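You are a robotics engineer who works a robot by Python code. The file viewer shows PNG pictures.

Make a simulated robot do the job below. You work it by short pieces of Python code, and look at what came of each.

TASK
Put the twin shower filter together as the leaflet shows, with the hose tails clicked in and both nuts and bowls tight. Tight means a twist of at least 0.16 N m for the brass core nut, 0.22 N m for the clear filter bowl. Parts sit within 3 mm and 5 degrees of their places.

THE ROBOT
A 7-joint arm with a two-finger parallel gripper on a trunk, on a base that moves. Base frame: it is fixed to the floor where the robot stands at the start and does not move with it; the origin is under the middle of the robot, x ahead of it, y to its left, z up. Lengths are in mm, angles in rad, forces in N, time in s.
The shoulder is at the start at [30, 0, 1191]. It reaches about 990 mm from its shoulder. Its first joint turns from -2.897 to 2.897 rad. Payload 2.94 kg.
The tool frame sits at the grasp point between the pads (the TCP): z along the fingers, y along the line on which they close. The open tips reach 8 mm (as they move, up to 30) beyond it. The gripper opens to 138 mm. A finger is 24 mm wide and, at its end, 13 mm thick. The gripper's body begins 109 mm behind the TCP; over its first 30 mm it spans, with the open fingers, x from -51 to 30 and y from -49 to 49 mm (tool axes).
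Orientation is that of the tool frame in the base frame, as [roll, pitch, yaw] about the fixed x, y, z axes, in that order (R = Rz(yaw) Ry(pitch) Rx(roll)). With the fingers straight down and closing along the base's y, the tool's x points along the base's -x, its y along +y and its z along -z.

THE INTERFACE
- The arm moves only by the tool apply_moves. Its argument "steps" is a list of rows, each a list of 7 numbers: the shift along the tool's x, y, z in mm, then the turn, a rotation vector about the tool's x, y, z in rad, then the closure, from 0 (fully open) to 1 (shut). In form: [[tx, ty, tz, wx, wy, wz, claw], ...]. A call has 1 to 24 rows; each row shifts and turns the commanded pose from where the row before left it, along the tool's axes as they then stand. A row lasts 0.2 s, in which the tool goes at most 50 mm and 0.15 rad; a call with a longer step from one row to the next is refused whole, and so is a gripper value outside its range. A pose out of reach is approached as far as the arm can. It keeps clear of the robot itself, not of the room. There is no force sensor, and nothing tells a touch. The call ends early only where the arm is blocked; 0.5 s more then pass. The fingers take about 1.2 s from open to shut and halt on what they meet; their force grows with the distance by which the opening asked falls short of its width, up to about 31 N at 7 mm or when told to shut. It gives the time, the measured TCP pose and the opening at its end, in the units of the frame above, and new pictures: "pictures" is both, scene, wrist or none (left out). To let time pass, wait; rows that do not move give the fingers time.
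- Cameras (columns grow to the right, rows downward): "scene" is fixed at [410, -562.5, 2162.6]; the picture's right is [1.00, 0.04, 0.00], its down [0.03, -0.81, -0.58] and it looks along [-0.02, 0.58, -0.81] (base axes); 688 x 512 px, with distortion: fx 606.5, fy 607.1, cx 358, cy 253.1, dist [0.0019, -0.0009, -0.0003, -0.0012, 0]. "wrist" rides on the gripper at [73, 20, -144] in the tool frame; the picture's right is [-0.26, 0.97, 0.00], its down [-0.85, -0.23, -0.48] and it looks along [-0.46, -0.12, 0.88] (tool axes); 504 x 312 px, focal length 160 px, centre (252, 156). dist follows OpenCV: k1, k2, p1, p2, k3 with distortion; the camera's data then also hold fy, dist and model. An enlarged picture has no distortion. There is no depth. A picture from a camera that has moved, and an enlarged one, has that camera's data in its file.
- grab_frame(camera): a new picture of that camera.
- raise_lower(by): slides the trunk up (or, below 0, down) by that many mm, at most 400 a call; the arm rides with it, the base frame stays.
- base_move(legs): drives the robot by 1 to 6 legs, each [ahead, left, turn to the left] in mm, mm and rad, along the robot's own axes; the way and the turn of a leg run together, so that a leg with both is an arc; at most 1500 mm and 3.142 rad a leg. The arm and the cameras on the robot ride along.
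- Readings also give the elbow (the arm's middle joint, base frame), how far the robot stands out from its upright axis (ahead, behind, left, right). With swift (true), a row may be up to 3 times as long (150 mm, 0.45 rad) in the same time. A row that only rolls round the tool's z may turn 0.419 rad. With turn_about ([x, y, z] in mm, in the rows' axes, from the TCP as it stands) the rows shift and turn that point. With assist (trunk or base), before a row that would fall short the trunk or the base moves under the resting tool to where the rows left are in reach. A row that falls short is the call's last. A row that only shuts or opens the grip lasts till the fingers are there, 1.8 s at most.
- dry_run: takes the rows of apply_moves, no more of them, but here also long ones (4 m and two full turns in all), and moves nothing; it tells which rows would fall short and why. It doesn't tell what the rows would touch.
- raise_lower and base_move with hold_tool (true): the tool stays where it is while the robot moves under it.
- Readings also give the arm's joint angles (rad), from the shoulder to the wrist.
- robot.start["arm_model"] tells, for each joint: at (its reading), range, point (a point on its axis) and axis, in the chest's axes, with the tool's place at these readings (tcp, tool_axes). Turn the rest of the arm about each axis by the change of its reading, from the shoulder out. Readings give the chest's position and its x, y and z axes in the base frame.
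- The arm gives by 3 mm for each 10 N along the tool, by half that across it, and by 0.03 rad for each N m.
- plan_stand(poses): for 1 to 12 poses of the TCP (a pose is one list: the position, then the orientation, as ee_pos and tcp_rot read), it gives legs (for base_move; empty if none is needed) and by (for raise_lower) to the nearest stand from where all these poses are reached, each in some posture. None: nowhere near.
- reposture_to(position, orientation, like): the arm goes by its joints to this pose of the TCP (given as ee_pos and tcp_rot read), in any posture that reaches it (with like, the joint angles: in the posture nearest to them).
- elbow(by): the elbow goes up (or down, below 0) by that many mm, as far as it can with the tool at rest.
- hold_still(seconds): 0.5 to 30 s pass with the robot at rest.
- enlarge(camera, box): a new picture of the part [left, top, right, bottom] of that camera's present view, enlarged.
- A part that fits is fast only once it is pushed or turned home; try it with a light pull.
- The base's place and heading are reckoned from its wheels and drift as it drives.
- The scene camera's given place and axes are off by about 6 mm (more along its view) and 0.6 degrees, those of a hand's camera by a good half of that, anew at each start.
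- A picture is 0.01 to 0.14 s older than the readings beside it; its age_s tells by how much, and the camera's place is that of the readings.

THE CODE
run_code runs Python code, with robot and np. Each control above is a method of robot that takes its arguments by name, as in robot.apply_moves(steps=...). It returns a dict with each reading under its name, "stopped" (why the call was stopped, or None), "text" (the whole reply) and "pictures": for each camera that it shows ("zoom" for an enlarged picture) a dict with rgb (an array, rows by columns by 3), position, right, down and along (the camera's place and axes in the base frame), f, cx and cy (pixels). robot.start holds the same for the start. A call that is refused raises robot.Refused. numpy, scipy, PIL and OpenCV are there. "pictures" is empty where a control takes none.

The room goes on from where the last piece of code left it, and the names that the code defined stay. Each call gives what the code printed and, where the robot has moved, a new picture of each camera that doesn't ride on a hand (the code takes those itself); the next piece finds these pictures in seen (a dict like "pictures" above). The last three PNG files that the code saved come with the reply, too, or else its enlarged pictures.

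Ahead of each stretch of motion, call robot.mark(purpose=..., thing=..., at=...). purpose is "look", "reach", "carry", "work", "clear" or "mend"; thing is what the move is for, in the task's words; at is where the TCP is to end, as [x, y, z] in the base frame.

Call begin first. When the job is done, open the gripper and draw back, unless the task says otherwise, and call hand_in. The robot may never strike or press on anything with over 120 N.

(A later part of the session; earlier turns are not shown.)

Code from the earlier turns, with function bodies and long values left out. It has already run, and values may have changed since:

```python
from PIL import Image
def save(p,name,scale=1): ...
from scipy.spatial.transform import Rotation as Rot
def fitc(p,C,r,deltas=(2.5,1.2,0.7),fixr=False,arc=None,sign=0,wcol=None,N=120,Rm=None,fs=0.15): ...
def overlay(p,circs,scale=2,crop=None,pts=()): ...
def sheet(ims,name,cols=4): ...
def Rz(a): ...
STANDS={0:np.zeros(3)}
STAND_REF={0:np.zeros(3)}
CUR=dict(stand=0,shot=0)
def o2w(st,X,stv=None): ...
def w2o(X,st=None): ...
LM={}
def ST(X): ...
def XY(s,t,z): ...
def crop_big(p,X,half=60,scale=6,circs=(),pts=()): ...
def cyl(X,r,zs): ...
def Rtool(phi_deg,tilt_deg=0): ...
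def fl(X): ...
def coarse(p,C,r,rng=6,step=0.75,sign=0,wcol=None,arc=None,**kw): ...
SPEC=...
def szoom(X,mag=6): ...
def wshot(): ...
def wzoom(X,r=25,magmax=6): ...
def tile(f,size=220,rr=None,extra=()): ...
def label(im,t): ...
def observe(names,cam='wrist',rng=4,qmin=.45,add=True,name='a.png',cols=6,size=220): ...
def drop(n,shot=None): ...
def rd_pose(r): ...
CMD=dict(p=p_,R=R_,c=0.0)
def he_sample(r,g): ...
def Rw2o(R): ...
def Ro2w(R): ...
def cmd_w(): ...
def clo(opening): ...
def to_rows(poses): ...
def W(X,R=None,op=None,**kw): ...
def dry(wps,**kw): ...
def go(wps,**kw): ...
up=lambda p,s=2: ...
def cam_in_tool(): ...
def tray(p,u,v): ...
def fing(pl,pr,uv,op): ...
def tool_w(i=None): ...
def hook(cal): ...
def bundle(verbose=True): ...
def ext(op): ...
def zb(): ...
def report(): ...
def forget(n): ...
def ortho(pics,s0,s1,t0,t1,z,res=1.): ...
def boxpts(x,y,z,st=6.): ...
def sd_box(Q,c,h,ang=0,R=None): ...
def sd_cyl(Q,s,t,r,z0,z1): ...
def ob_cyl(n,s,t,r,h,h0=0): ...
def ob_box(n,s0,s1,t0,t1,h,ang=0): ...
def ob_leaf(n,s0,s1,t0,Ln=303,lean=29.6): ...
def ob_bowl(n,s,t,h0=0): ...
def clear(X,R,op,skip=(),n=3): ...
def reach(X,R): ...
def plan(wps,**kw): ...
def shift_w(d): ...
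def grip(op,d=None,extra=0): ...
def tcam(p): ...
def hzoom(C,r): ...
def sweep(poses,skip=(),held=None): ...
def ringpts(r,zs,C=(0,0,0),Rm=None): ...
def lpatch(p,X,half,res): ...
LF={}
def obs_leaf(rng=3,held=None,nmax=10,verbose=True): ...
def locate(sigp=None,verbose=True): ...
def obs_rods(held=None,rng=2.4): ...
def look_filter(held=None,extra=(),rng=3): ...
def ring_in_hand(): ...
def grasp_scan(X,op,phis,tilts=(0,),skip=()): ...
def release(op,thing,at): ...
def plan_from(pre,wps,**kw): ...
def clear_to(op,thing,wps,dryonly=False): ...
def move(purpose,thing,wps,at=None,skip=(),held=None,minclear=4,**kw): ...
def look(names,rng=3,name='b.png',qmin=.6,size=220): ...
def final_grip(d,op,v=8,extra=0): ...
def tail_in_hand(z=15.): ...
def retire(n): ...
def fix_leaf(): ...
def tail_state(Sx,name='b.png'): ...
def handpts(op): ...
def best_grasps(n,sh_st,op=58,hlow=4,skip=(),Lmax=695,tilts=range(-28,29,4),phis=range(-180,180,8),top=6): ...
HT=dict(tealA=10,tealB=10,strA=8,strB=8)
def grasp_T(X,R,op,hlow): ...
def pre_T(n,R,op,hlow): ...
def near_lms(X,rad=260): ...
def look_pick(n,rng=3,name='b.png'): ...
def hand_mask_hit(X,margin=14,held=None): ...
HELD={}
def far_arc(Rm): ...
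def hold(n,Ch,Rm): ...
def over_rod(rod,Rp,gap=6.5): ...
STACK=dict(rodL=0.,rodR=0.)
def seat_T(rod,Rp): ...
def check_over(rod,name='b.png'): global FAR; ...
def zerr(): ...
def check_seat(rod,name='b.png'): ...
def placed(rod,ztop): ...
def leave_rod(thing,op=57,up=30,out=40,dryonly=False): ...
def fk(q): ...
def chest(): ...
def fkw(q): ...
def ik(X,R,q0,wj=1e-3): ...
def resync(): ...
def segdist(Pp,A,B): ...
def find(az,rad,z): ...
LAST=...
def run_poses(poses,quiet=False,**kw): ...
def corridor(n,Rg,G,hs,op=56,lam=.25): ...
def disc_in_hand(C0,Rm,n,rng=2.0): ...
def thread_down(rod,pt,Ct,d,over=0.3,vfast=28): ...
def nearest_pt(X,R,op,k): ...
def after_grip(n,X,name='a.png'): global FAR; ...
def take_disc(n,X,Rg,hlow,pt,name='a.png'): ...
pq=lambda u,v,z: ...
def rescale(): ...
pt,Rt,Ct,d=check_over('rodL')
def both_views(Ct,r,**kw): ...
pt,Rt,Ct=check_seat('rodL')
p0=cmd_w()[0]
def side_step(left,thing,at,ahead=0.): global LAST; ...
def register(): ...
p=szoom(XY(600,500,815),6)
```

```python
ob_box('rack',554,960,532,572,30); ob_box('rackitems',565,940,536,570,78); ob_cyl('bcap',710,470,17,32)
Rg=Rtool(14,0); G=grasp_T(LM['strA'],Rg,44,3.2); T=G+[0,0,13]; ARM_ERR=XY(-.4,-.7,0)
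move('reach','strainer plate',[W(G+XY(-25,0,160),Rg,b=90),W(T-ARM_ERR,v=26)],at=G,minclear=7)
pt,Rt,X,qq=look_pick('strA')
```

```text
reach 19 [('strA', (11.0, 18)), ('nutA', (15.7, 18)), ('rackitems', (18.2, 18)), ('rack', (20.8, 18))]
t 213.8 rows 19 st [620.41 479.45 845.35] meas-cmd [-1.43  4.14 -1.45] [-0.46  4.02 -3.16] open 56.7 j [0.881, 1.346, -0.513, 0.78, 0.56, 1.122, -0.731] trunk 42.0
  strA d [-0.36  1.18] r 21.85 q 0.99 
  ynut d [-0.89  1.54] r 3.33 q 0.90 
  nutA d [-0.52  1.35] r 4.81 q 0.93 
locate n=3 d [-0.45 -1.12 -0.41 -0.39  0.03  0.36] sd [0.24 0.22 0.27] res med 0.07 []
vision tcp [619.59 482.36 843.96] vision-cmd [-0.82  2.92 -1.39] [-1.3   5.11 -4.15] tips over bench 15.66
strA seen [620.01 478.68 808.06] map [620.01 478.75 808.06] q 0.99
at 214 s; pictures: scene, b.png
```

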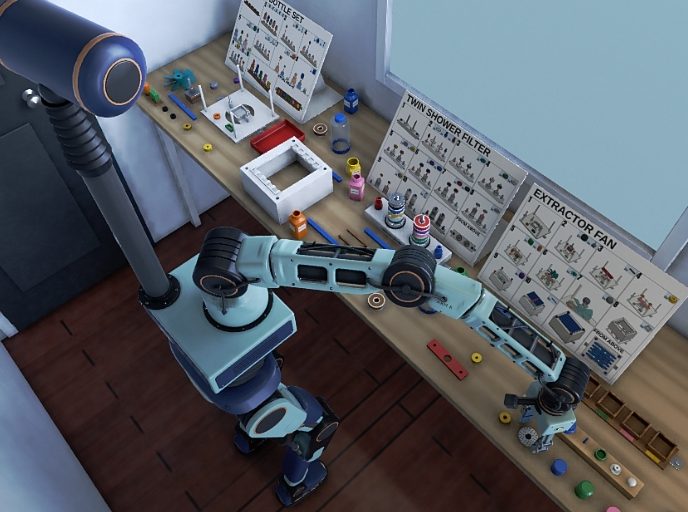

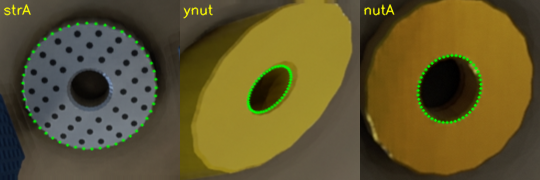

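```python
take_disc('strA',X,Rg,3.2,pt)
p0=cmd_w()[0]; Rp=Rtool(40,0); T=over_rod('rodR',Rp,gap=8)-XY(-.5,0,-.5)
wps=[W(p0+XY(0,0,25),b=10,v=14),W(p0+XY(-15,0,178),b=85),W(T+XY(90,-20,28),Rp,b=45),W(T+[0,0,22],b=16),W(T,v=15)]
move('carry','strainer plate',wps,at=seat_T('rodR',Rp),held=(44,HELD['pts']),minclear=6)
pt,Rt,Ct,d=check_over('rodR'); Xt,fs_,fw=both_views(Ct,21.6,deltas=(1.5,.9,.5))
```

```text
final [  0.42  -3.69 -11.91]
t 215.5 rows 4 st [620.83 475.76 833.43] meas-cmd [-1.49  2.31 -2.33] [ 0.06  2.09 -4.16] open 43.8 j [0.881, 1.361, -0.525, 0.792, 0.585, 1.101, -0.75] trunk 42.0
  ynut d [-1.18  0.94] r 3.32 q 0.85 
  nutA d [-1.06  1.11] r 4.81 q 0.92 
locate n=2 d [ 0.03 -1.42 -0.08 -0.16  0.05 -0.55] sd [0.24 0.23 0.37] res med 0.07 []
vision tcp [620.06 476.83 832.5 ] vision-cmd [-0.77  1.07 -0.93] [-0.53  1.86 -4.97] tips over bench 3.35
  expected [-1.59  0.   24.44]
  in hand [-1.83 -0.49 24.44] r 21.75 q 0.87
held [-1.83 -0.49 24.44]
carry 20 [('rodR', (9.8, 19)), ('nutA', (17.1, 0)), ('rack', (23.1, 0)), ('rackitems', (24.0, 0))]
t 220.0 rows 20 st [ 81.36 684.38 979.04] meas-cmd [ 0.24 -0.81 -1.14] [ 2.61  0.94 -0.94] open 43.8 j [-0.251, 0.703, -0.496, 1.651, 0.41, 0.89, -0.319] trunk 42.0
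[('rodL', np.float64(2.95), 0.88)]
leaf 14 of 14
  btail2 d [-0.88  0.23] r 3.94 q 1.00 
  rtail2 d [-0.96 -0.1 ] r 3.99 q 0.96 
locate n=17 d [ 0.76 -0.4  -0.06 -0.67  0.73 -1.49] sd [0.2  0.16 0.18] res med 0.03 []
vision tcp [ 81.19 683.42 979.06] vision-cmd [-0.17 -0.95  0.02] [ 1.23  3.39 -1.66] tips over bench 149.90
  in hand [-2.04 -0.48 24.44] r 21.64 q 0.66
disc top [ 81.77 685.44 954.62] bottom to rod tip [-0.24  0.7  -8.52] tilt [ 1.95 -2.53] slip [-0.21  0.01 -0.  ]
scene [ 81.08 685.83 954.62] 21.56 0.46 wrist [ 81.66 685.41 954.62] 21.69 0.67 tri [ 81.54 685.12 955.56] [0.09 0.09]
at 220 s; pictures: scene, a.png, b.png
```

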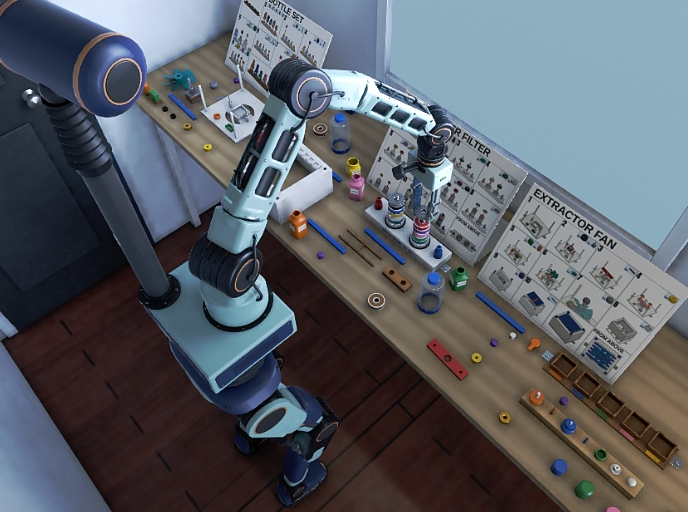

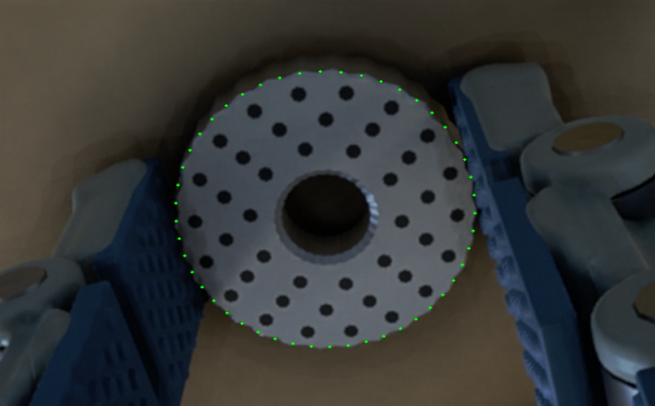

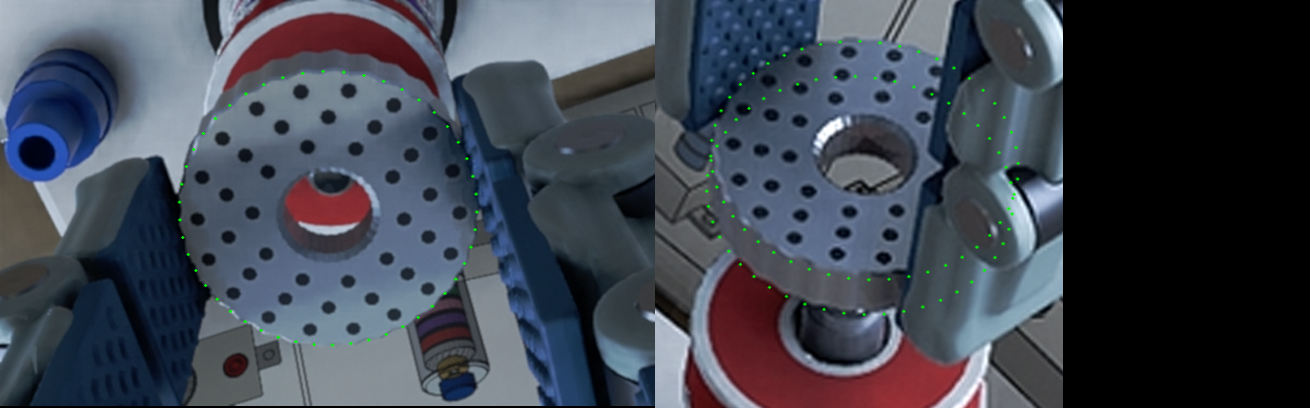

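```python
STACK['rodR']+=.3
ok=thread_down('rodR',pt,Ct+[0,0,.4],XY(-.15,.7,d[2])); pt,Rt,Ct=check_seat('rodR')
p=szoom(LM['nutA'],6); p2=szoom(LM['nutB'],6)
sheet([crop_big(p,LM['nutA']-[0,0,6],45,6),crop_big(p2,LM['nutB']-[0,0,6],45,6)],'a.png',2)
for phi in (0,20,45,60):
    R=Rtool(phi,0); Tg=grasp_T(LM['nutA'],R,25,6); print(phi,'L %.0f'%reach(Tg,R),clear(Tg,R,38,['nutA']))
```

```text
t 221.0 rows 4 st [ 81.21 685.08 946.94] meas-cmd [-1.72  0.76 -0.54] [ 3.92 -0.57 -0.94] open 43.8 j [-0.232, 0.759, -0.466, 1.655, 0.433, 0.831, -0.333] trunk 42.0
[('rodL', np.float64(2.99), 0.85), ('rodR', np.float64(3.0), 1.0)]
leaf 13 of 13
  rtail2 d [-1.17 -1.28] r 4.01 q 0.91 
locate n=16 d [ 1.54  0.4  -0.26 -0.43 -0.26 -0.78] sd [0.15 0.12 0.17] res med 0.02 []
vision tcp [ 80.33 684.57 947.79] vision-cmd [-0.88 -0.51  0.86] [ 2.34  0.71 -1.88] tips over bench 118.64
  in hand [-2.09 -0.42 24.44] r 21.72 q 0.70
disc top [ 80.97 686.4  923.36] expected z 923.70 off axis [-0.55  0.25]
0 L 623 [('rack', 26.1), ('rackitems', 36.2), ('redplate', 96.8)]
20 L 623 [('rack', 38.2), ('rackitems', 46.5), ('bcap', 92.6)]
45 L 623 [('rack', 44.7), ('rackitems', 48.7), ('bcap', 94.6)]
60 L 623 [('rack', 35.0), ('rackitems', 37.8), ('bcap', 92.4)]
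at 221 s; pictures: scene, b.png, a.png
```

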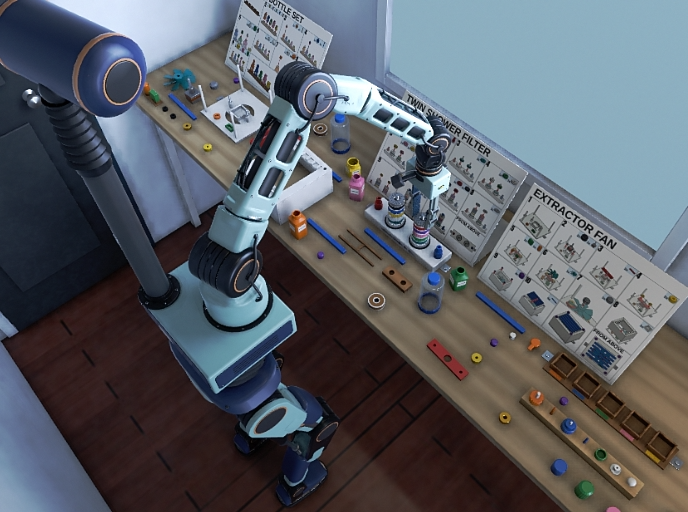

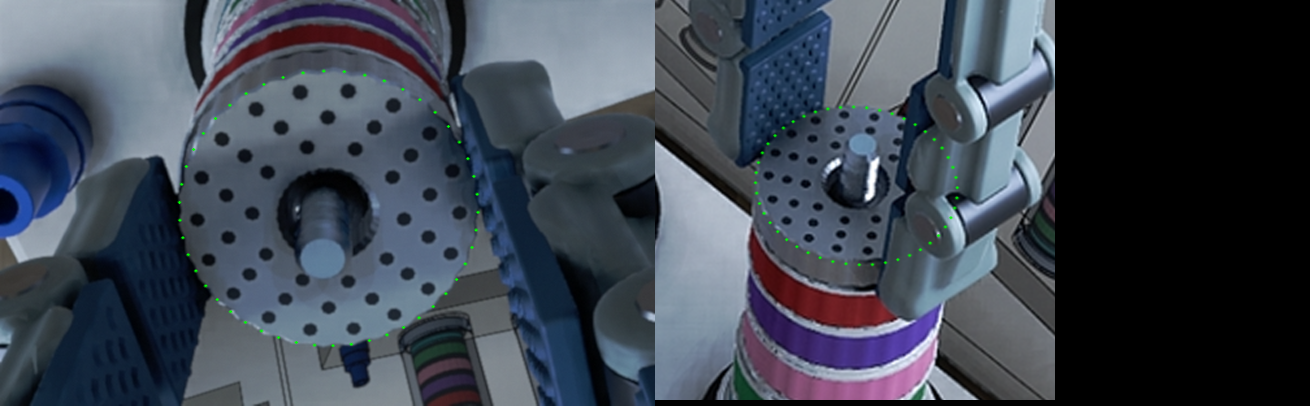

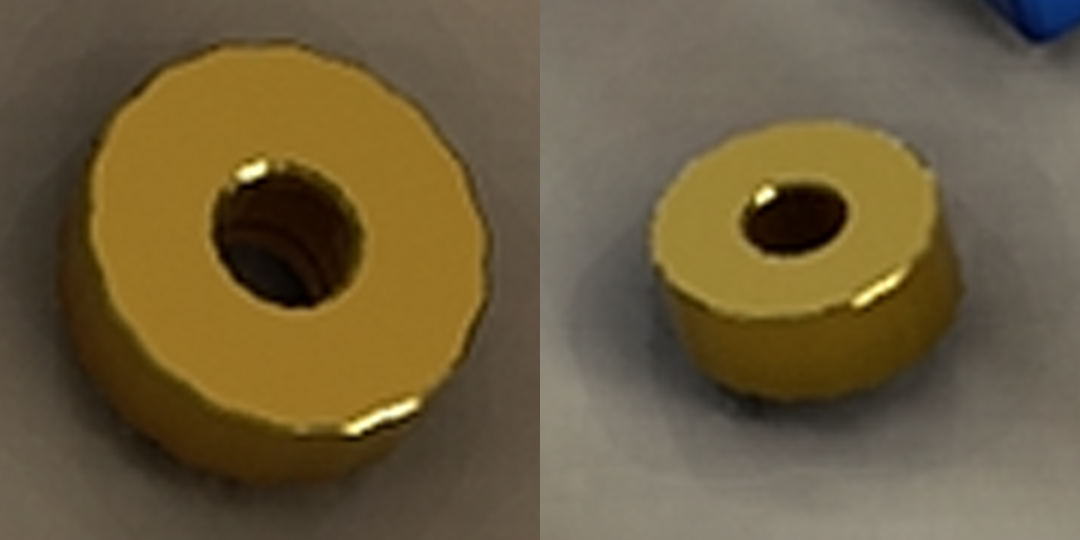

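```python
placed('rodR',923.8); p0=cmd_w()[0]; HT.update(nutA=13.5,nutB=13.5)
clear_to(56,'strainer plate',[W(p0+[0,0,26],b=14),W(p0+XY(8,-20,56))])
Rg=Rtool(95,0); G=grasp_T(LM['nutA'],Rg,25,5.5); T=G+[0,0,14]; ARM_ERR=XY(-.7,1.5,-.8)
move('reach','brass core nut',[W(G+XY(-25,0,165),Rg,op=38,b=90),W(T-ARM_ERR,v=26)],at=G,minclear=6)
for k in ('nutA','nutB'): SPEC[k]=(4.7,dict(sign=1,deltas=(1.2,.8,.5)))
pt,Rt,X,qq=look_pick('nutA'); save(CUR['w'],'w.png',2)
```

```text
clear 5 [('stackR', (0.6, 0)), ('rodR', (16.7, 0)), ('stackL', (30.9, 1)), ('rodL', (39.9, 0))]
t 222.7 rows 5 st [  89.21  665.08 1002.94] meas-cmd [-0.52 -2.08 -0.24] [ 5.24 -2.08 -0.94] open 55.7 j [-0.272, 0.627, -0.532, 1.721, 0.393, 0.899, -0.337] trunk 42.0
reach 18 [('nutA', (8.8, 17)), ('rackitems', (22.8, 16)), ('rack', (27.5, 17)), ('rodR', (38.2, 0))]
t 226.8 rows 18 st [557.41 471.77 849.72] meas-cmd [-0.51 -0.09 -1.82] [ 0.17 -1.58  2.12] open 37.6 j [0.888, 1.105, -0.262, 1.218, 0.311, 0.857, -2.094] trunk 42.0
  nutA d [0.88 0.61] r 4.74 q 0.82 
  ynut d [ 1.73 -0.09] r 3.14 q 0.94 
locate n=2 d [-1.02 -0.22  0.88  0.47  0.4  -0.43] sd [0.27 0.28 0.46] res med 0.10 []
vision tcp [558.53 470.02 849.2 ] vision-cmd [ 1.12 -1.74 -0.53] [ 0.89 -1.08  4.55] tips over bench 19.82
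nutA seen [556.71 473.36 812.88] map [556.71 473.27 812.88] q 0.82
at 227 s; pictures: scene, b.png, w.png
```

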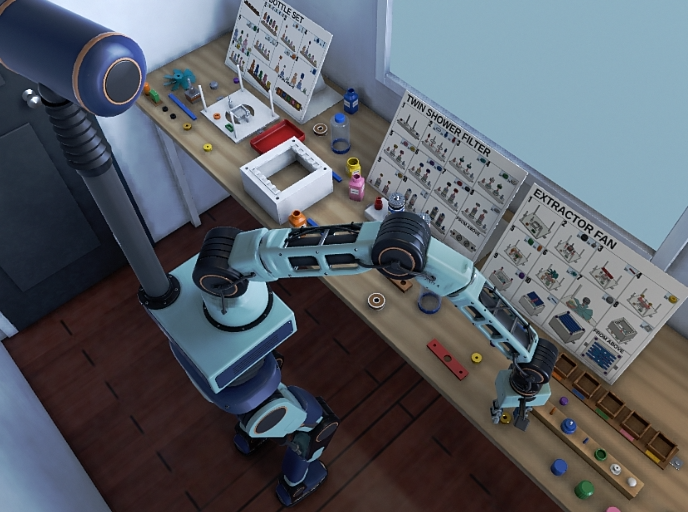

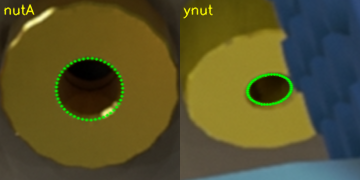

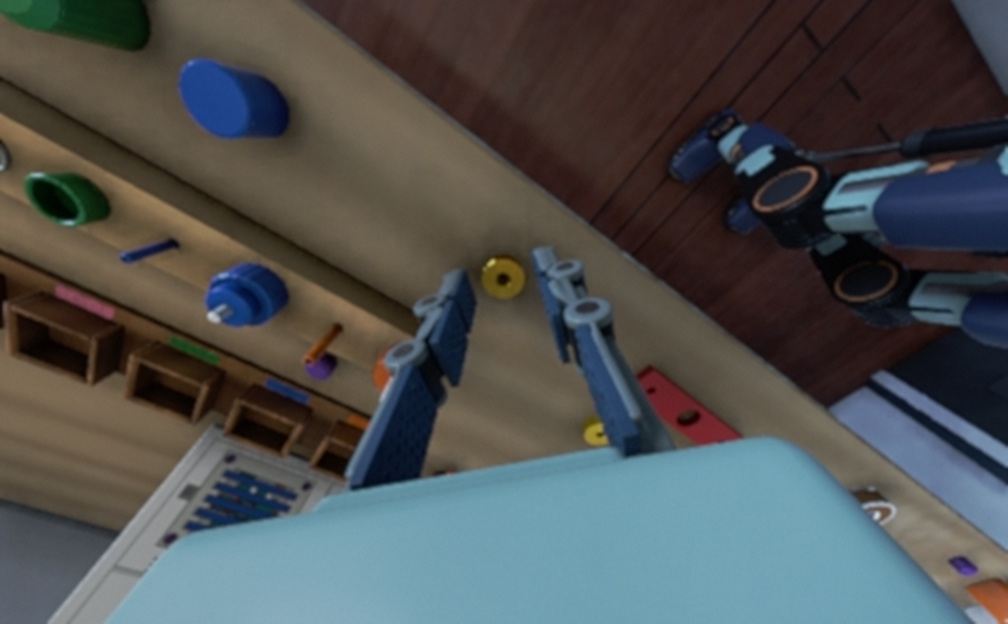

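```python
G=grasp_T(X,Rg,25,5.5); d=G-pt; print(ST(d)); go([W(cmd_w()[0]+d,v=9)])
pt,Rt,X,qq=look_pick('nutA',name=None); e=Rt.T@(X-pt); print('nut in tool',e)
dd=X-pt; dd[2]=0
r=grip(16,dd if np.linalg.norm(dd)>.5 else None,1)
def nut_in_hand(C0,Rm=np.diag([-1.,1,-1])):
    q=hzoom(C0,18); f1=fitc(q,C0,4.7,sign=1,deltas=(1.5,.8,.5)); f2=fitc(q,f1['C'],12.6,deltas=(1,.6),fs=.25)
    print('  nut in hand',f1['C'],'r %.2f q %.2f'%(f1['r'],f1['q']),f2['C'],'r %.2f q %.2f'%(f2['r'],f2['q'])); return f1,f2,q
wshot(); he_sample(LAST,CUR['w']); observe(['ynut'],rng=3,name=None); pt,Rt=locate()
C0=Rt.T@(X-pt); print(C0); C0[1]=0; f1,f2,q=nut_in_hand(C0); Image.fromarray(overlay(q,[f1,f2],2)).save('a.png')
```

```text
[ -1.82   3.34 -14.27]
t 227.6 rows 2 st [555.59 475.1  835.45] meas-cmd [-0.05  0.42 -1.35] [-1.82 -1.79  2.12] open 37.6 j [0.885, 1.129, -0.255, 1.213, 0.312, 0.836, -2.087] trunk 42.0
  nutA d [ 0.3  -0.69] r 4.77 q 0.81 
  ynut d [ 0.83 -0.95] r 3.15 q 0.76 
locate n=2 d [ 0.22  0.47  0.44  0.22 -0.03 -0.01] sd [0.26 0.33 0.63] res med 0.04 []
vision tcp [555.76 473.83 834.68] vision-cmd [ 0.17 -1.28 -0.77] [ 0.54 -0.01  3.79] tips over bench 5.31
nutA seen [556.71 473.26 812.88] map [556.71 473.27 812.88] q 0.81
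nut in tool [ 1.1  -0.16 21.8 ]
t 228.6 rows 3 st [556.53 474.54 835.45] meas-cmd [-0.23 -1.07 -1.25] [-1.82 -1.79  2.12] open 25.4 j [0.887, 1.129, -0.255, 1.211, 0.312, 0.836, -2.089] trunk 42.0
  ynut d [ 4.48 -0.66] r 4.43 q 0.32 REJ
no obs
vision tcp [556.31 474.16 833.92] vision-cmd [-0.22 -0.38 -1.53] [ 1.46 -1.73  4.16] tips over bench 4.49
[ 0.87  0.49 21.04]
  nut in hand [ 0.21 -0.31 21.04] r 4.73 q 0.80 [ 0.54 -0.23 21.04] r 12.68 q 0.88
at 229 s; pictures: scene, a.png
```

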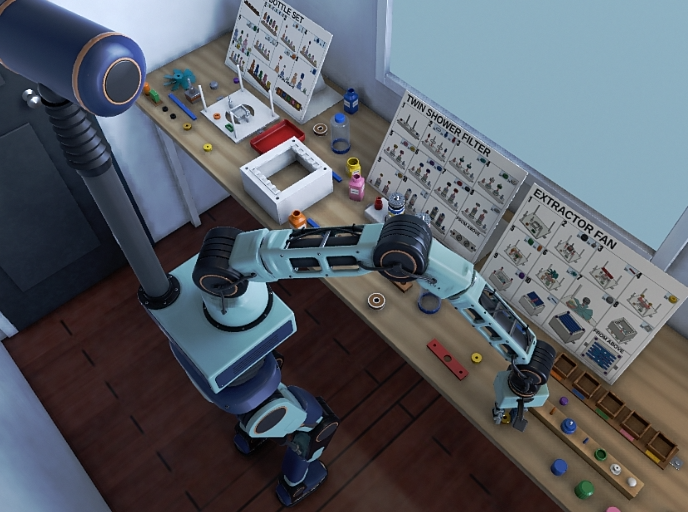

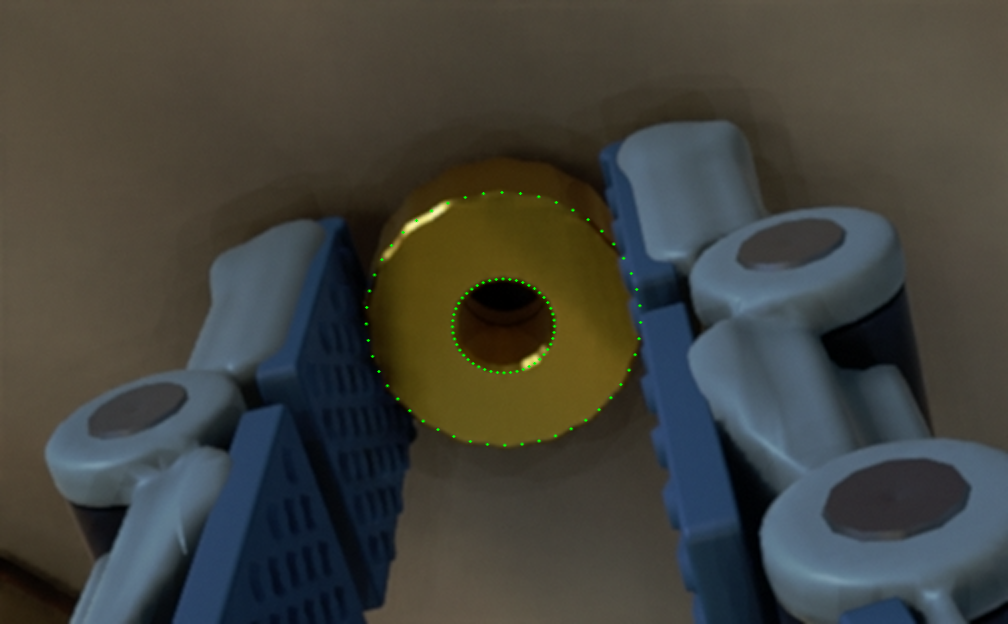

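```python
def vis(Xw,T,R,op,held=None,margin=4):
    pc,Rc=cam_in_tool(); Xt=R.T@(Xw-T); q=(Xt-pc)@Rc
    if q[2]<20: return False
    u,v=252+160*q[0]/q[2],156+160*q[1]/q[2]; d=Xt-pc; n=np.linalg.norm(d); d/=n; m=margin*160/n
    if not(10<u<494 and 10<v<302) or v+m>np.interp(u,[0,52,90,165,310,390,420,490,504],[330,312,268,248,224,219,240,312,330]): return False
    Hp=handpts(op); Hp=Hp[Hp[:,0]<31]
    if held is not None: Hp=np.vstack([Hp,held])
    q=Hp-pc; al=q@d; m=(al>15)&(al<n); return not(m.any() and (np.linalg.norm(q[m]-al[m,None]*d,axis=1)/al[m]*n).min()<margin)
def hold_nut(n,Ch):
    Rm=np.diag([-1.,1,-1]); HELD.clear(); HELD.update(n=n,Ch=np.array(Ch,float),Rm=Rm,h=13.5,pts=np.vstack([ringpts(r_,[0,-10],Ch,Rm) for r_ in (12.7,9,5)]+[ringpts(r_,[-13.5],Ch,Rm) for r_ in (9,4.5)])); retire(n)
hold_nut('nutA',[.3,-.27,21.3])
for phi in (150,160,170,180):
    R=Rtool(phi); T=over_rod('rodR',R,7); print(phi,[k for k in ['rodL','rodR','rtail2','btail2','brownA','ynut']+list(LF) if vis(LM[k],T,R,25.4,HELD['pts'],5 if k[0]!='l' else 12)])
```

```text
150 ['rodL', 'rtail2', 'btail2', 'brownA', 'lf8', 'lf9', 'lf10', 'lf11', 'lf12', 'lf13', 'lf14', 'lf18', 'lf19', 'lf20', 'lf21', 'lf22', 'lf25', 'lf26']
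160 ['rodL', 'btail2', 'brownA', 'lf7', 'lf8', 'lf9', 'lf10', 'lf11', 'lf12', 'lf13', 'lf14', 'lf16', 'lf17', 'lf18', 'lf19', 'lf20', 'lf21', 'lf22', 'lf24', 'lf25', 'lf26']
170 ['rtail2', 'btail2', 'brownA', 'lf0', 'lf1', 'lf2', 'lf5', 'lf6', 'lf7', 'lf8', 'lf9', 'lf10', 'lf11', 'lf12', 'lf13', 'lf15', 'lf16', 'lf17', 'lf18', 'lf19', 'lf20', 'lf21', 'lf24', 'lf25', 'lf26']
180 ['rtail2', 'btail2', 'brownA', 'lf0', 'lf1', 'lf2', 'lf3', 'lf4', 'lf5', 'lf6', 'lf7', 'lf8', 'lf9', 'lf10', 'lf11', 'lf12', 'lf13', 'lf15', 'lf16', 'lf17', 'lf18', 'lf19', 'lf20', 'lf23', 'lf24', 'lf25', 'lf26']
at 229 s; pictures: none, as the robot has not moved
```

```python
p0=cmd_w()[0]; Rp=Rtool(178,0); T=over_rod('rodR',Rp,gap=6)-XY(-.5,-.7,-.3)
wps=[W(p0+XY(0,0,25),b=10,v=14),W(p0+XY(-15,0,175),Rtool(110),b=85),W(T+XY(60,-14,28),Rp,b=40),W(T+[0,0,22],b=16),W(T,v=14)]
move('carry','brass core nut',wps,at=seat_T('rodR',Rp),held=(25.4,HELD['pts']),minclear=4)
def nut_over(rod,name='b.png'):
    pt,Rt=look_filter(held=HELD['pts'],extra=['btail2','rtail2'])
    f1,f2,q=nut_in_hand(HELD['Ch']); Cn=(f1['C']+f2['C'])/2; Ct=pt+Rt@Cn; Cb=Ct+Rt[:,2]*13.5; d=LM[rod]-Cb
    print('nut top',ST(Ct),'bottom to stud tip',ST(d),'tool tilt',ST(Rt[:,2])[:2]*1e3)
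    p=szoom(Ct,6); sheet([overlay(q,[f1,f2],1.5),crop_big(p,Ct-[0,0,12],58,4,[(Ct,12.7),(Ct,4.7),(Ct-[0,0,10],12.7)])],name,2); return pt,Rt,Ct,d
pt,Rt,Ct,d=nut_over('rodR'); print(LAST['text'])
```

```text
carry 19 [('rodR', (7.5, 18)), ('stackR', (20.6, 18)), ('rackitems', (23.6, 0)), ('rack', (24.1, 0))]
t 232.9 rows 19 st [ 81.98 686.45 979.2 ] meas-cmd [-1.83  0.71 -2.2 ] [ 5.65  2.9  -1.51] open 25.4 j [0.154, 0.66, 0.068, 1.637, -0.047, 0.845, -2.388] trunk 42.0
[]
leaf 14 of 14
  btail2 d [1.14 0.19] r 4.04 q 1.00 
locate n=15 d [-0.87  0.64 -0.44 -0.   -0.31 -1.74] sd [0.22 0.21 0.19] res med 0.05 [('lf8', 0.43)]
vision tcp [ 81.13 686.66 977.85] vision-cmd [-0.85  0.21 -1.35] [ 0.95  6.38 -4.04] tips over bench 148.42
  nut in hand [ 0.23 -0.3  21.3 ] r 4.77 q 0.75 [ 0.39 -0.28 21.3 ] r 12.73 q 0.87
nut top [ 81.02 687.1  956.55] bottom to stud tip [ 0.58 -0.96 -4.95] tool tilt [-6.37  0.96]
time_s: 232.9
ee_pos: [537.5, 437.9, 977.0]
tcp_rot: [-3.136, 0.003, -0.019]
opening: 25.4
joint angles: [0.154, 0.66, 0.068, 1.637, -0.047, 0.845, -2.388]
elbow: [323.4, 243.4, 1458.3]
joints allow a turn about the tool's z of: [6.109, -1.222]
trunk travel left (down, up): [-412.0, 42.0]
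robot x, y, heading: [108.5, 74.5, 0.8]
stands out: [614.0, 283.0, 283.0, 283.0]
chest position: [108.8, 72.2, 1192.2]
chest axes: [[0.6962, 0.7179, 0.0], [-0.7179, 0.6962, 0.0], [0.0, 0.0, 1.0]]
at 233 s; pictures: scene, b.png
```

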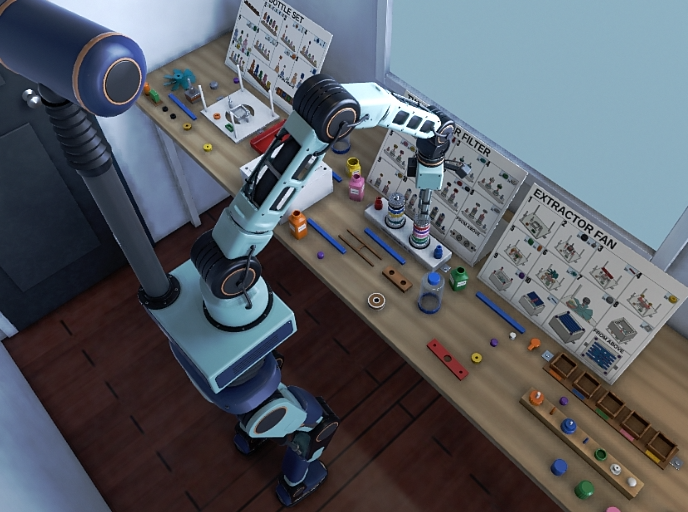

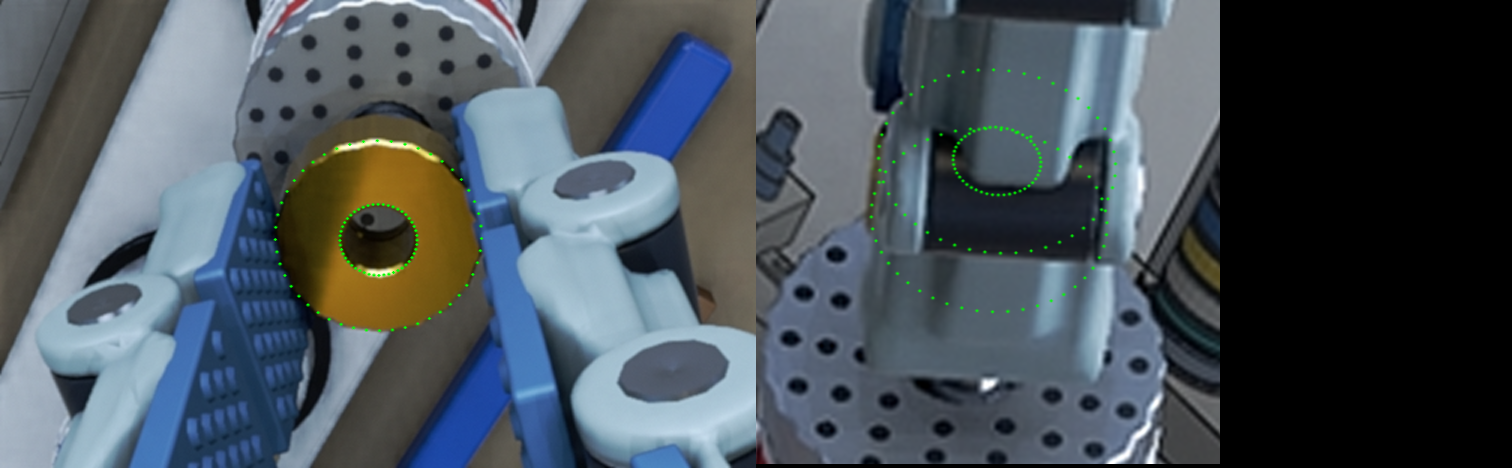

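```python
p0=cmd_w()[0]; dd=np.array([d[0],d[1],0])*.9
go([W(p0+dd+[0,0,-2.5],b=1,v=4),W(p0+dd+[0,0,-9.5],v=4)])
pt,Rt,Ct,d=nut_over('rodR')
```

```text
t 233.7 rows 3 st [ 82.5  685.59 969.7 ] meas-cmd [-3.28 -1.05 -2.8 ] [ 5.66  3.9  -1.51] open 25.4 j [0.154, 0.674, 0.068, 1.641, -0.049, 0.829, -2.386] trunk 42.0
[]
leaf 13 of 13
  btail2 d [2.12 0.34] r 4.02 q 1.00 
locate n=14 d [-1.47  1.19  0.04  0.26  0.45 -1.3 ] sd [0.22 0.23 0.21] res med 0.04 [('lf8', 0.42)]
vision tcp [ 81.58 686.21 969.06] vision-cmd [-0.92  0.62 -0.64] [-0.02  6.29 -4.31] tips over bench 139.63
  nut in hand [ 0.67 -0.17 21.3 ] r 4.47 q 0.72 [ 0.42 -0.26 21.3 ] r 12.75 q 0.86
nut top [ 81.7  686.74 947.76] bottom to stud tip [-0.1  -0.58  3.84] tool tilt [-6.29 -0.  ]
at 234 s; pictures: scene, b.png
```

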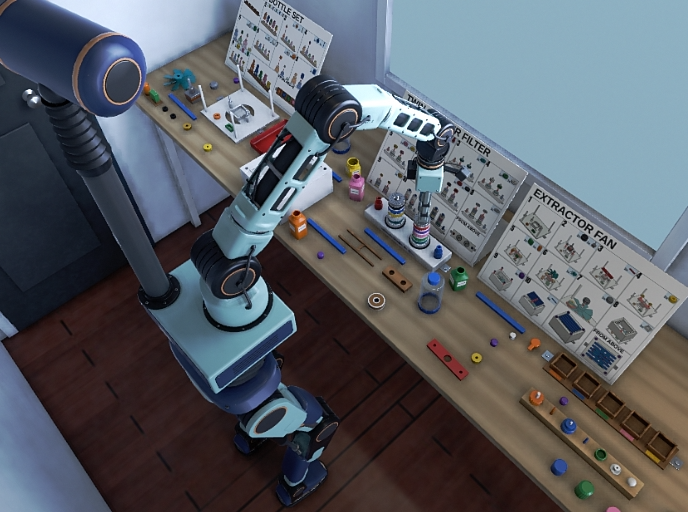

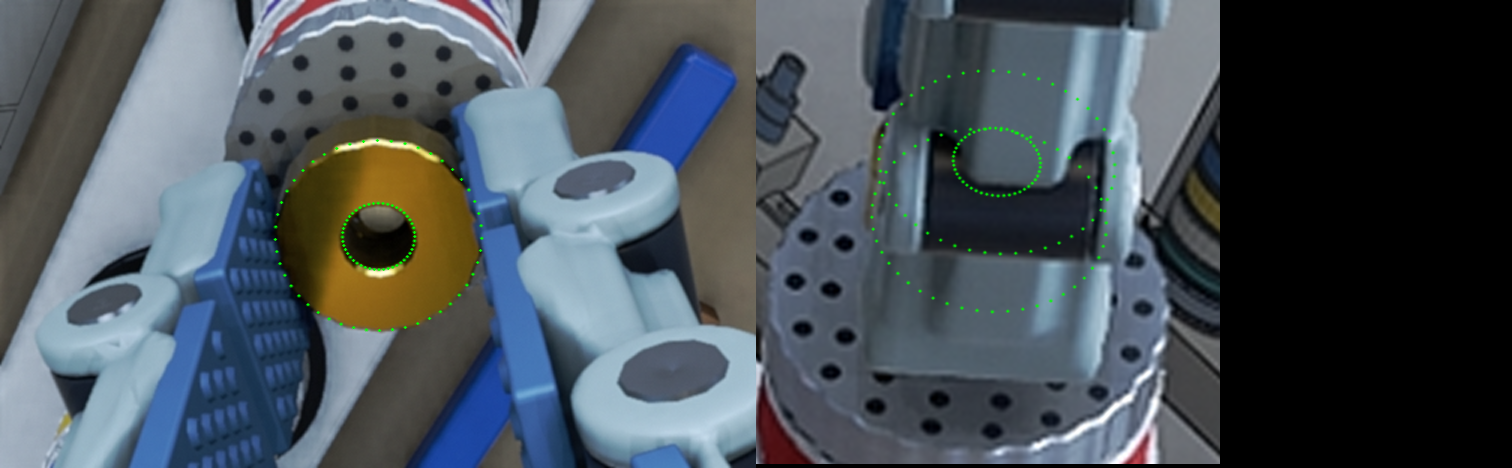

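```python
p0=cmd_w()[0]; go([W(p0+XY(0,-.3,-6),v=4)])
pt,Rt,Ct,d=nut_over('rodR')
```

```text
t 234.4 rows 2 st [ 82.5  685.29 963.7 ] meas-cmd [-1.59  0.53  0.8 ] [ 5.65  2.9  -1.51] open 25.4 j [0.154, 0.681, 0.068, 1.642, -0.051, 0.82, -2.386] trunk 42.0
[]
leaf 9 of 13
  btail2 d [0.91 1.62] r 4.01 q 1.00 
locate n=10 d [-1.42 -0.45  0.81  0.16  0.59 -0.72] sd [0.26 0.26 0.22] res med 0.06 [('lf8', 0.45)]
vision tcp [ 81.92 685.9  966.02] vision-cmd [-0.58  0.61  2.32] [ 0.43  4.96 -3.78] tips over bench 136.59
  nut in hand [ 0.75 -0.2  21.3 ] r 4.48 q 0.62 [ 0.45 -0.29 21.3 ] r 12.74 q 0.83
nut top [ 82.09 686.49 944.72] bottom to stud tip [-0.51 -0.34  6.88] tool tilt [-4.96  0.44]
at 234 s; pictures: scene, b.png
```

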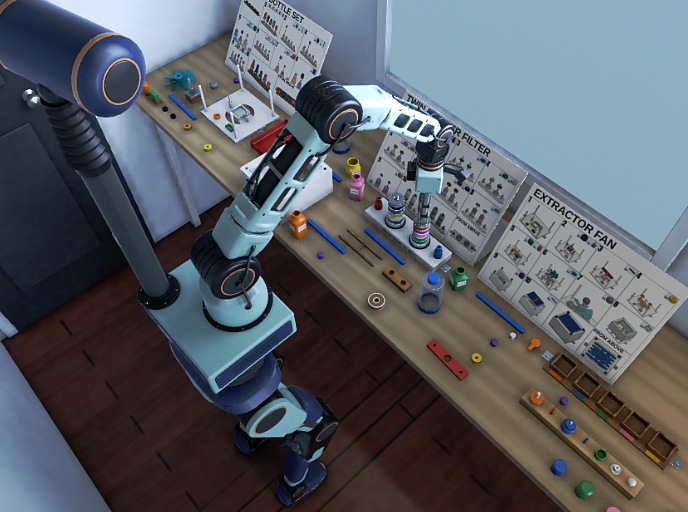

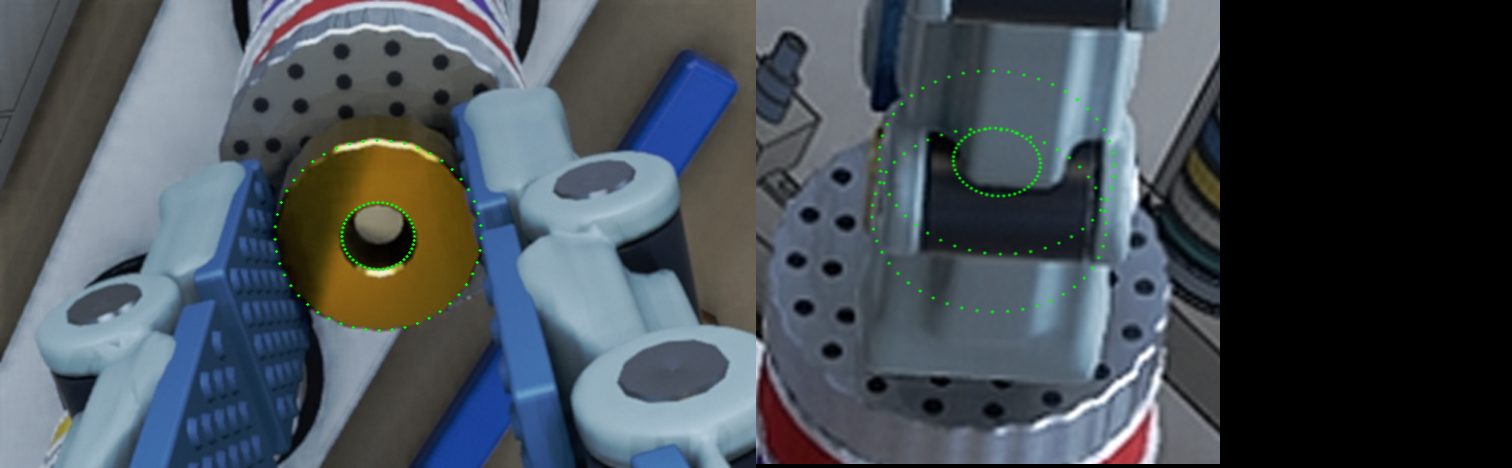

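```python
def turn_poses(ang,dz,op=None,step=.3,ease=True,C=None):
    C=np.array([HELD['Ch'][0],HELD['Ch'][1],0.]) if C is None else C; n=max(1,int(np.ceil(abs(ang)/step)))
    w=np.ones(n)
    if ease and n>=2: w=np.r_[.5,np.ones(n-1),.5]
    f=np.cumsum(w)/w.sum(); p0,R0=CMD['p'],CMD['R']; c=CMD['c'] if op is None else clo(op); ps=[]
    for x in f:
        R=R0@Rz(ang*x); ps.append((p0+R0@C-R@C+[0,0,dz*x],R,c))
    return ps
def yaw_lag(Rt): return -Rot.from_matrix(Rt@cmd_w()[1].T).as_rotvec()[2]*-1e3
HELD['Ch']=np.array([.45,-.27,21.3]); TURNED=0.
robot.mark(purpose='work',thing='brass core nut',at=fl(CMD['p']-[0,0,5]))
ps=turn_poses(1.6,-.4,op=21.2)
try: run_poses(ps); STEP=.3
except robot.Refused as e:
    print('refused',e); STEP=.14; run_poses(turn_poses(1.6,-.4,op=21.2,step=.14))
TURNED+=1.6
pt,Rt,Ct,d=nut_over('rodR')
```

```text
t 236.2 rows 7 st [ 82.14 685.95 963.3 ] meas-cmd [-1.15  0.51  0.2 ] [ 3.97 -0.77  2.5 ] open 25.4 j [-0.141, 0.709, -0.337, 1.639, 0.293, 0.845, -1.044] trunk 42.0
[('rodL', np.float64(3.18), 0.45)]
leaf 6 of 7
  btail2 d [ 0.54 -0.64] r 3.99 q 1.00 
  rtail2 d [ 0.46 -0.62] r 3.89 q 0.96 
locate n=8 d [ 0.12  0.67 -0.1   0.67  0.06  0.23] sd [0.32 0.25 0.22] res med 0.05 []
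vision tcp [ 81.13 685.99 965.56] vision-cmd [-1.02  0.04  2.26] [0.48 0.57 3.01] tips over bench 136.13
  nut in hand [ 0.17 -0.3  21.3 ] r 4.76 q 0.68 [ 0.18 -0.2  21.3 ] r 12.60 q 0.74
nut top [ 81.42 686.03 944.26] bottom to stud tip [0.1  0.12 7.34] tool tilt [-0.57  0.48]
at 236 s; pictures: scene, b.png
```

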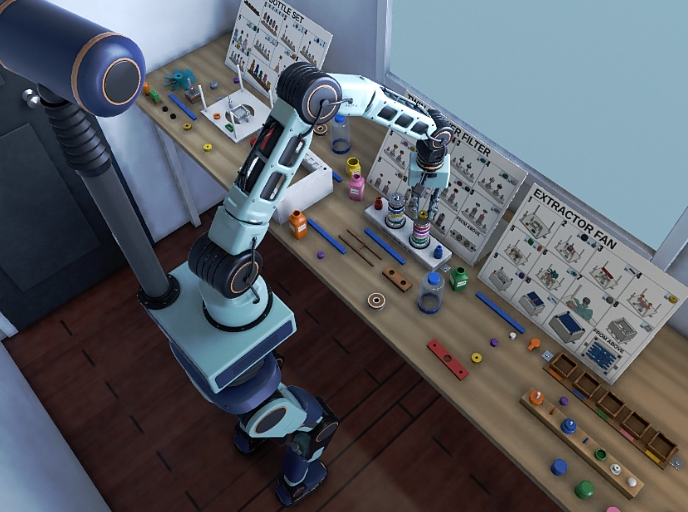

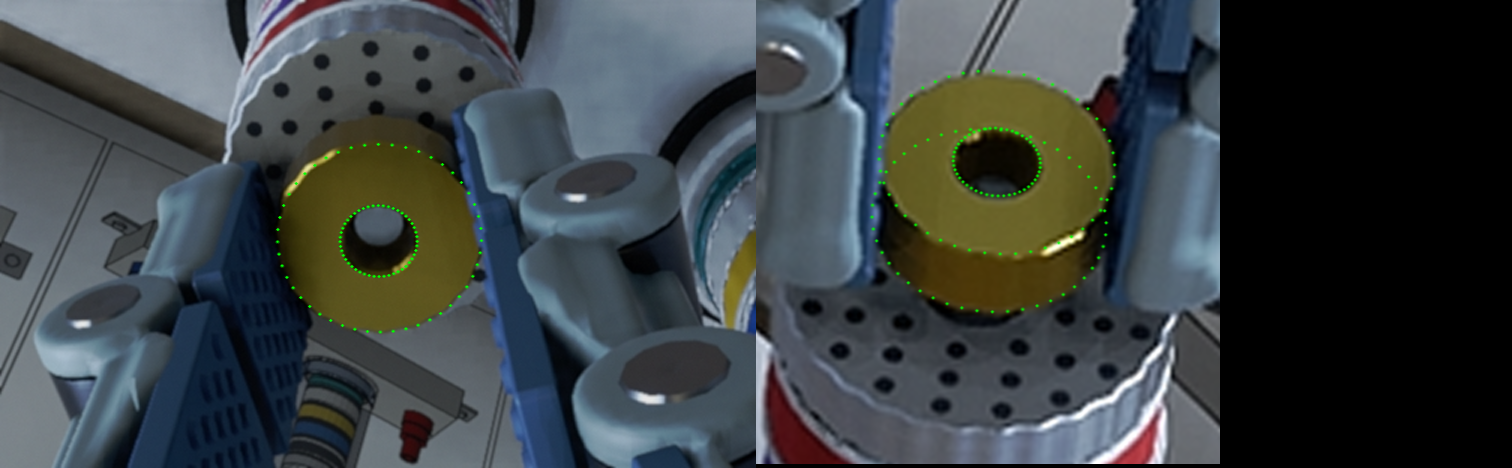

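```python
print([l for l in LAST['text'].split('\n') if 'allow' in l])
HELD['Ch']=np.array([.25,-.25,21.3])
run_poses(turn_poses(4.0,-1.2,step=.36)); TURNED+=4.0
pt,Rt,Ct,d=nut_over('rodR'); print([l for l in LAST['text'].split('\n') if 'allow' in l])
```

```text
["joints allow a turn about the tool's z of: [4.538, -2.967]"]
t 239.2 rows 13 st [ 82.71 685.65 962.1 ] meas-cmd [-0.59  0.8   2.1 ] [6.11 6.12 9.31] open 25.4 j [-0.607, 1.042, -1.126, 1.642, 1.028, 1.159, 2.47] trunk 42.0
[('rodL', np.float64(2.93), 0.82)]
leaf 13 of 13
  btail2 d [0.26 0.43] r 3.96 q 1.00 
  rtail2 d [ 0.46 -0.04] r 3.93 q 0.89 
locate n=16 d [-0.48 -0.    0.43  0.18 -0.77 -0.66] sd [0.2  0.17 0.13] res med 0.05 []
vision tcp [ 82.13 686.07 964.21] vision-cmd [-0.58  0.42  2.12] [-0.67  8.09  9.52] tips over bench 134.78
  nut in hand [ 0.44 -0.18 21.3 ] r 4.38 q 0.89 [ 0.03 -0.36 21.3 ] r 12.54 q 0.89
nut top [ 81.72 686.32 942.92] bottom to stud tip [-0.1  -0.15  8.68] tool tilt [-8.08 -0.71]
["joints allow a turn about the tool's z of: [0.524, -6.283]"]
at 239 s; pictures: scene, b.png
```

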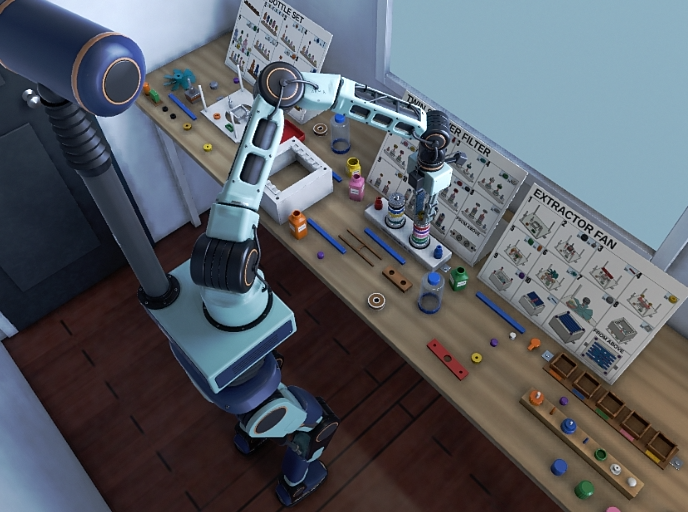

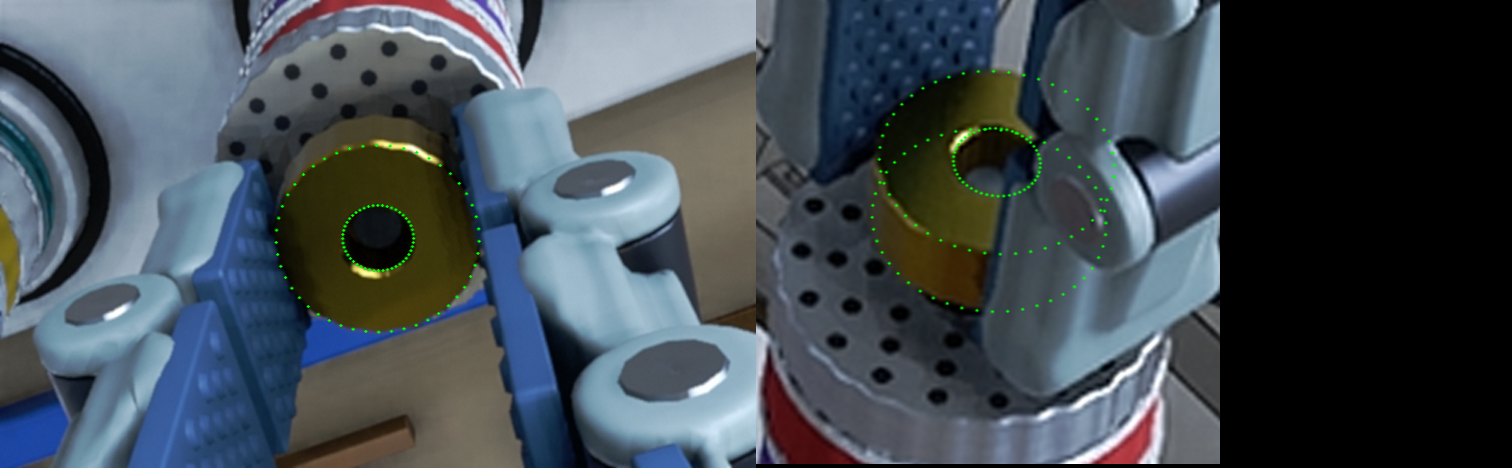

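```python
import inspect
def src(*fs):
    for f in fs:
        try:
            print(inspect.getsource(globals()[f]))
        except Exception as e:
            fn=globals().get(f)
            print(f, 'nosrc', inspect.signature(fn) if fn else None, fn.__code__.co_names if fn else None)
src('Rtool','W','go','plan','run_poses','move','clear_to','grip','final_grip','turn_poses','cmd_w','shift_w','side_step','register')
```

```text
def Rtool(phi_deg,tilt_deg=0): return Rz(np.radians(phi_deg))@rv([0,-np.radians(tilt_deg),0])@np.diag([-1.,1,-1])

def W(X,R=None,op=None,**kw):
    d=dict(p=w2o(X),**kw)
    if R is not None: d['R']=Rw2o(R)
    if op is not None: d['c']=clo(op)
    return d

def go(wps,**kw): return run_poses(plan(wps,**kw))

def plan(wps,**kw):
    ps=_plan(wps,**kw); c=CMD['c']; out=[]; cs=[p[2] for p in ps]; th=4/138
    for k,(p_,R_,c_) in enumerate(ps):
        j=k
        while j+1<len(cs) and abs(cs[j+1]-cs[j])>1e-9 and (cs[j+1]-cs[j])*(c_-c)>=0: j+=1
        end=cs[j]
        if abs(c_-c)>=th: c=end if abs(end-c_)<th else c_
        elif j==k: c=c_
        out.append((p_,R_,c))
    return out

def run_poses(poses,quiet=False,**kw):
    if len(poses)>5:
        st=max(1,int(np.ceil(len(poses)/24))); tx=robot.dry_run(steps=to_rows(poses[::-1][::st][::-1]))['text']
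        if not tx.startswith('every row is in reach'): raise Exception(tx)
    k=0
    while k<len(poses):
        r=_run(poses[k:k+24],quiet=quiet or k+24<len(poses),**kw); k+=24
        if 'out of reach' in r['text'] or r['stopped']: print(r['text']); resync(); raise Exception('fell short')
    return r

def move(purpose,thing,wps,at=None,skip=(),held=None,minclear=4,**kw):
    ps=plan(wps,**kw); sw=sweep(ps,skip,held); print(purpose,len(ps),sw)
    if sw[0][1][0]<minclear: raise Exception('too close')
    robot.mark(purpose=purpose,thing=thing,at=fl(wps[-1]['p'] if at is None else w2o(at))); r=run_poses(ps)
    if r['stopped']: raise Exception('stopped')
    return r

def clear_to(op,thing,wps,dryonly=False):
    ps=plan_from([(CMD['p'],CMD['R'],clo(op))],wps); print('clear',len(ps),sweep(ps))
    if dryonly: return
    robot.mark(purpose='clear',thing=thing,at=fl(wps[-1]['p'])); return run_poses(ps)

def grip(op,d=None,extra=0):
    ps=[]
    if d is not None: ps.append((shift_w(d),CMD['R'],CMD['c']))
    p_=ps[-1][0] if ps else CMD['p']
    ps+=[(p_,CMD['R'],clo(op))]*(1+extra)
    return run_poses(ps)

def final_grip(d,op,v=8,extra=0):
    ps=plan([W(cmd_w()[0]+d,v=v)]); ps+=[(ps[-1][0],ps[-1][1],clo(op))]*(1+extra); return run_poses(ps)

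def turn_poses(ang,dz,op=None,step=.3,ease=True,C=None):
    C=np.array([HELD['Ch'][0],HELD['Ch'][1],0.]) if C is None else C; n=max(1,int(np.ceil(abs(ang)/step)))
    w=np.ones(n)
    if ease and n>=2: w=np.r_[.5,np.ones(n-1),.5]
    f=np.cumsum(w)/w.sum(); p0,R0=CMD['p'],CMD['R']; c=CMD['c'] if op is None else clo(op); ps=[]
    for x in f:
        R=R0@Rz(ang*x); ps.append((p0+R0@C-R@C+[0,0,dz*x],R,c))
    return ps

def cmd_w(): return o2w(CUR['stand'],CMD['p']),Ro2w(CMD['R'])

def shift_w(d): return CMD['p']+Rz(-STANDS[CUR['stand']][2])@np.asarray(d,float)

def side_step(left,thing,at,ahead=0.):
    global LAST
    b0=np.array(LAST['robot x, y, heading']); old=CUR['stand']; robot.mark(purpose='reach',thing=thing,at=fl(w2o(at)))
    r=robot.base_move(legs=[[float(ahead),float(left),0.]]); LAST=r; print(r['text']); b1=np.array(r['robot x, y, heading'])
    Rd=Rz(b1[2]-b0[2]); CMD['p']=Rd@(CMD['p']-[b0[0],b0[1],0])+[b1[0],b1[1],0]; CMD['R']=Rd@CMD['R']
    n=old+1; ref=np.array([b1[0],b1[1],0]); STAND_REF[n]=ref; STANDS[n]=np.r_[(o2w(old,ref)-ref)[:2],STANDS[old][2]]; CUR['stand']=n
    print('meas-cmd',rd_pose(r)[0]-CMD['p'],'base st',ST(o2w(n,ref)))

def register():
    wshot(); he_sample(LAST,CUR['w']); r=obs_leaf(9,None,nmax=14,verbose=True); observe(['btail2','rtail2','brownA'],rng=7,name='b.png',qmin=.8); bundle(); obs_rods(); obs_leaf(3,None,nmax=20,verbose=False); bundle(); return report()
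at 239 s; pictures: none, as the robot has not moved
```

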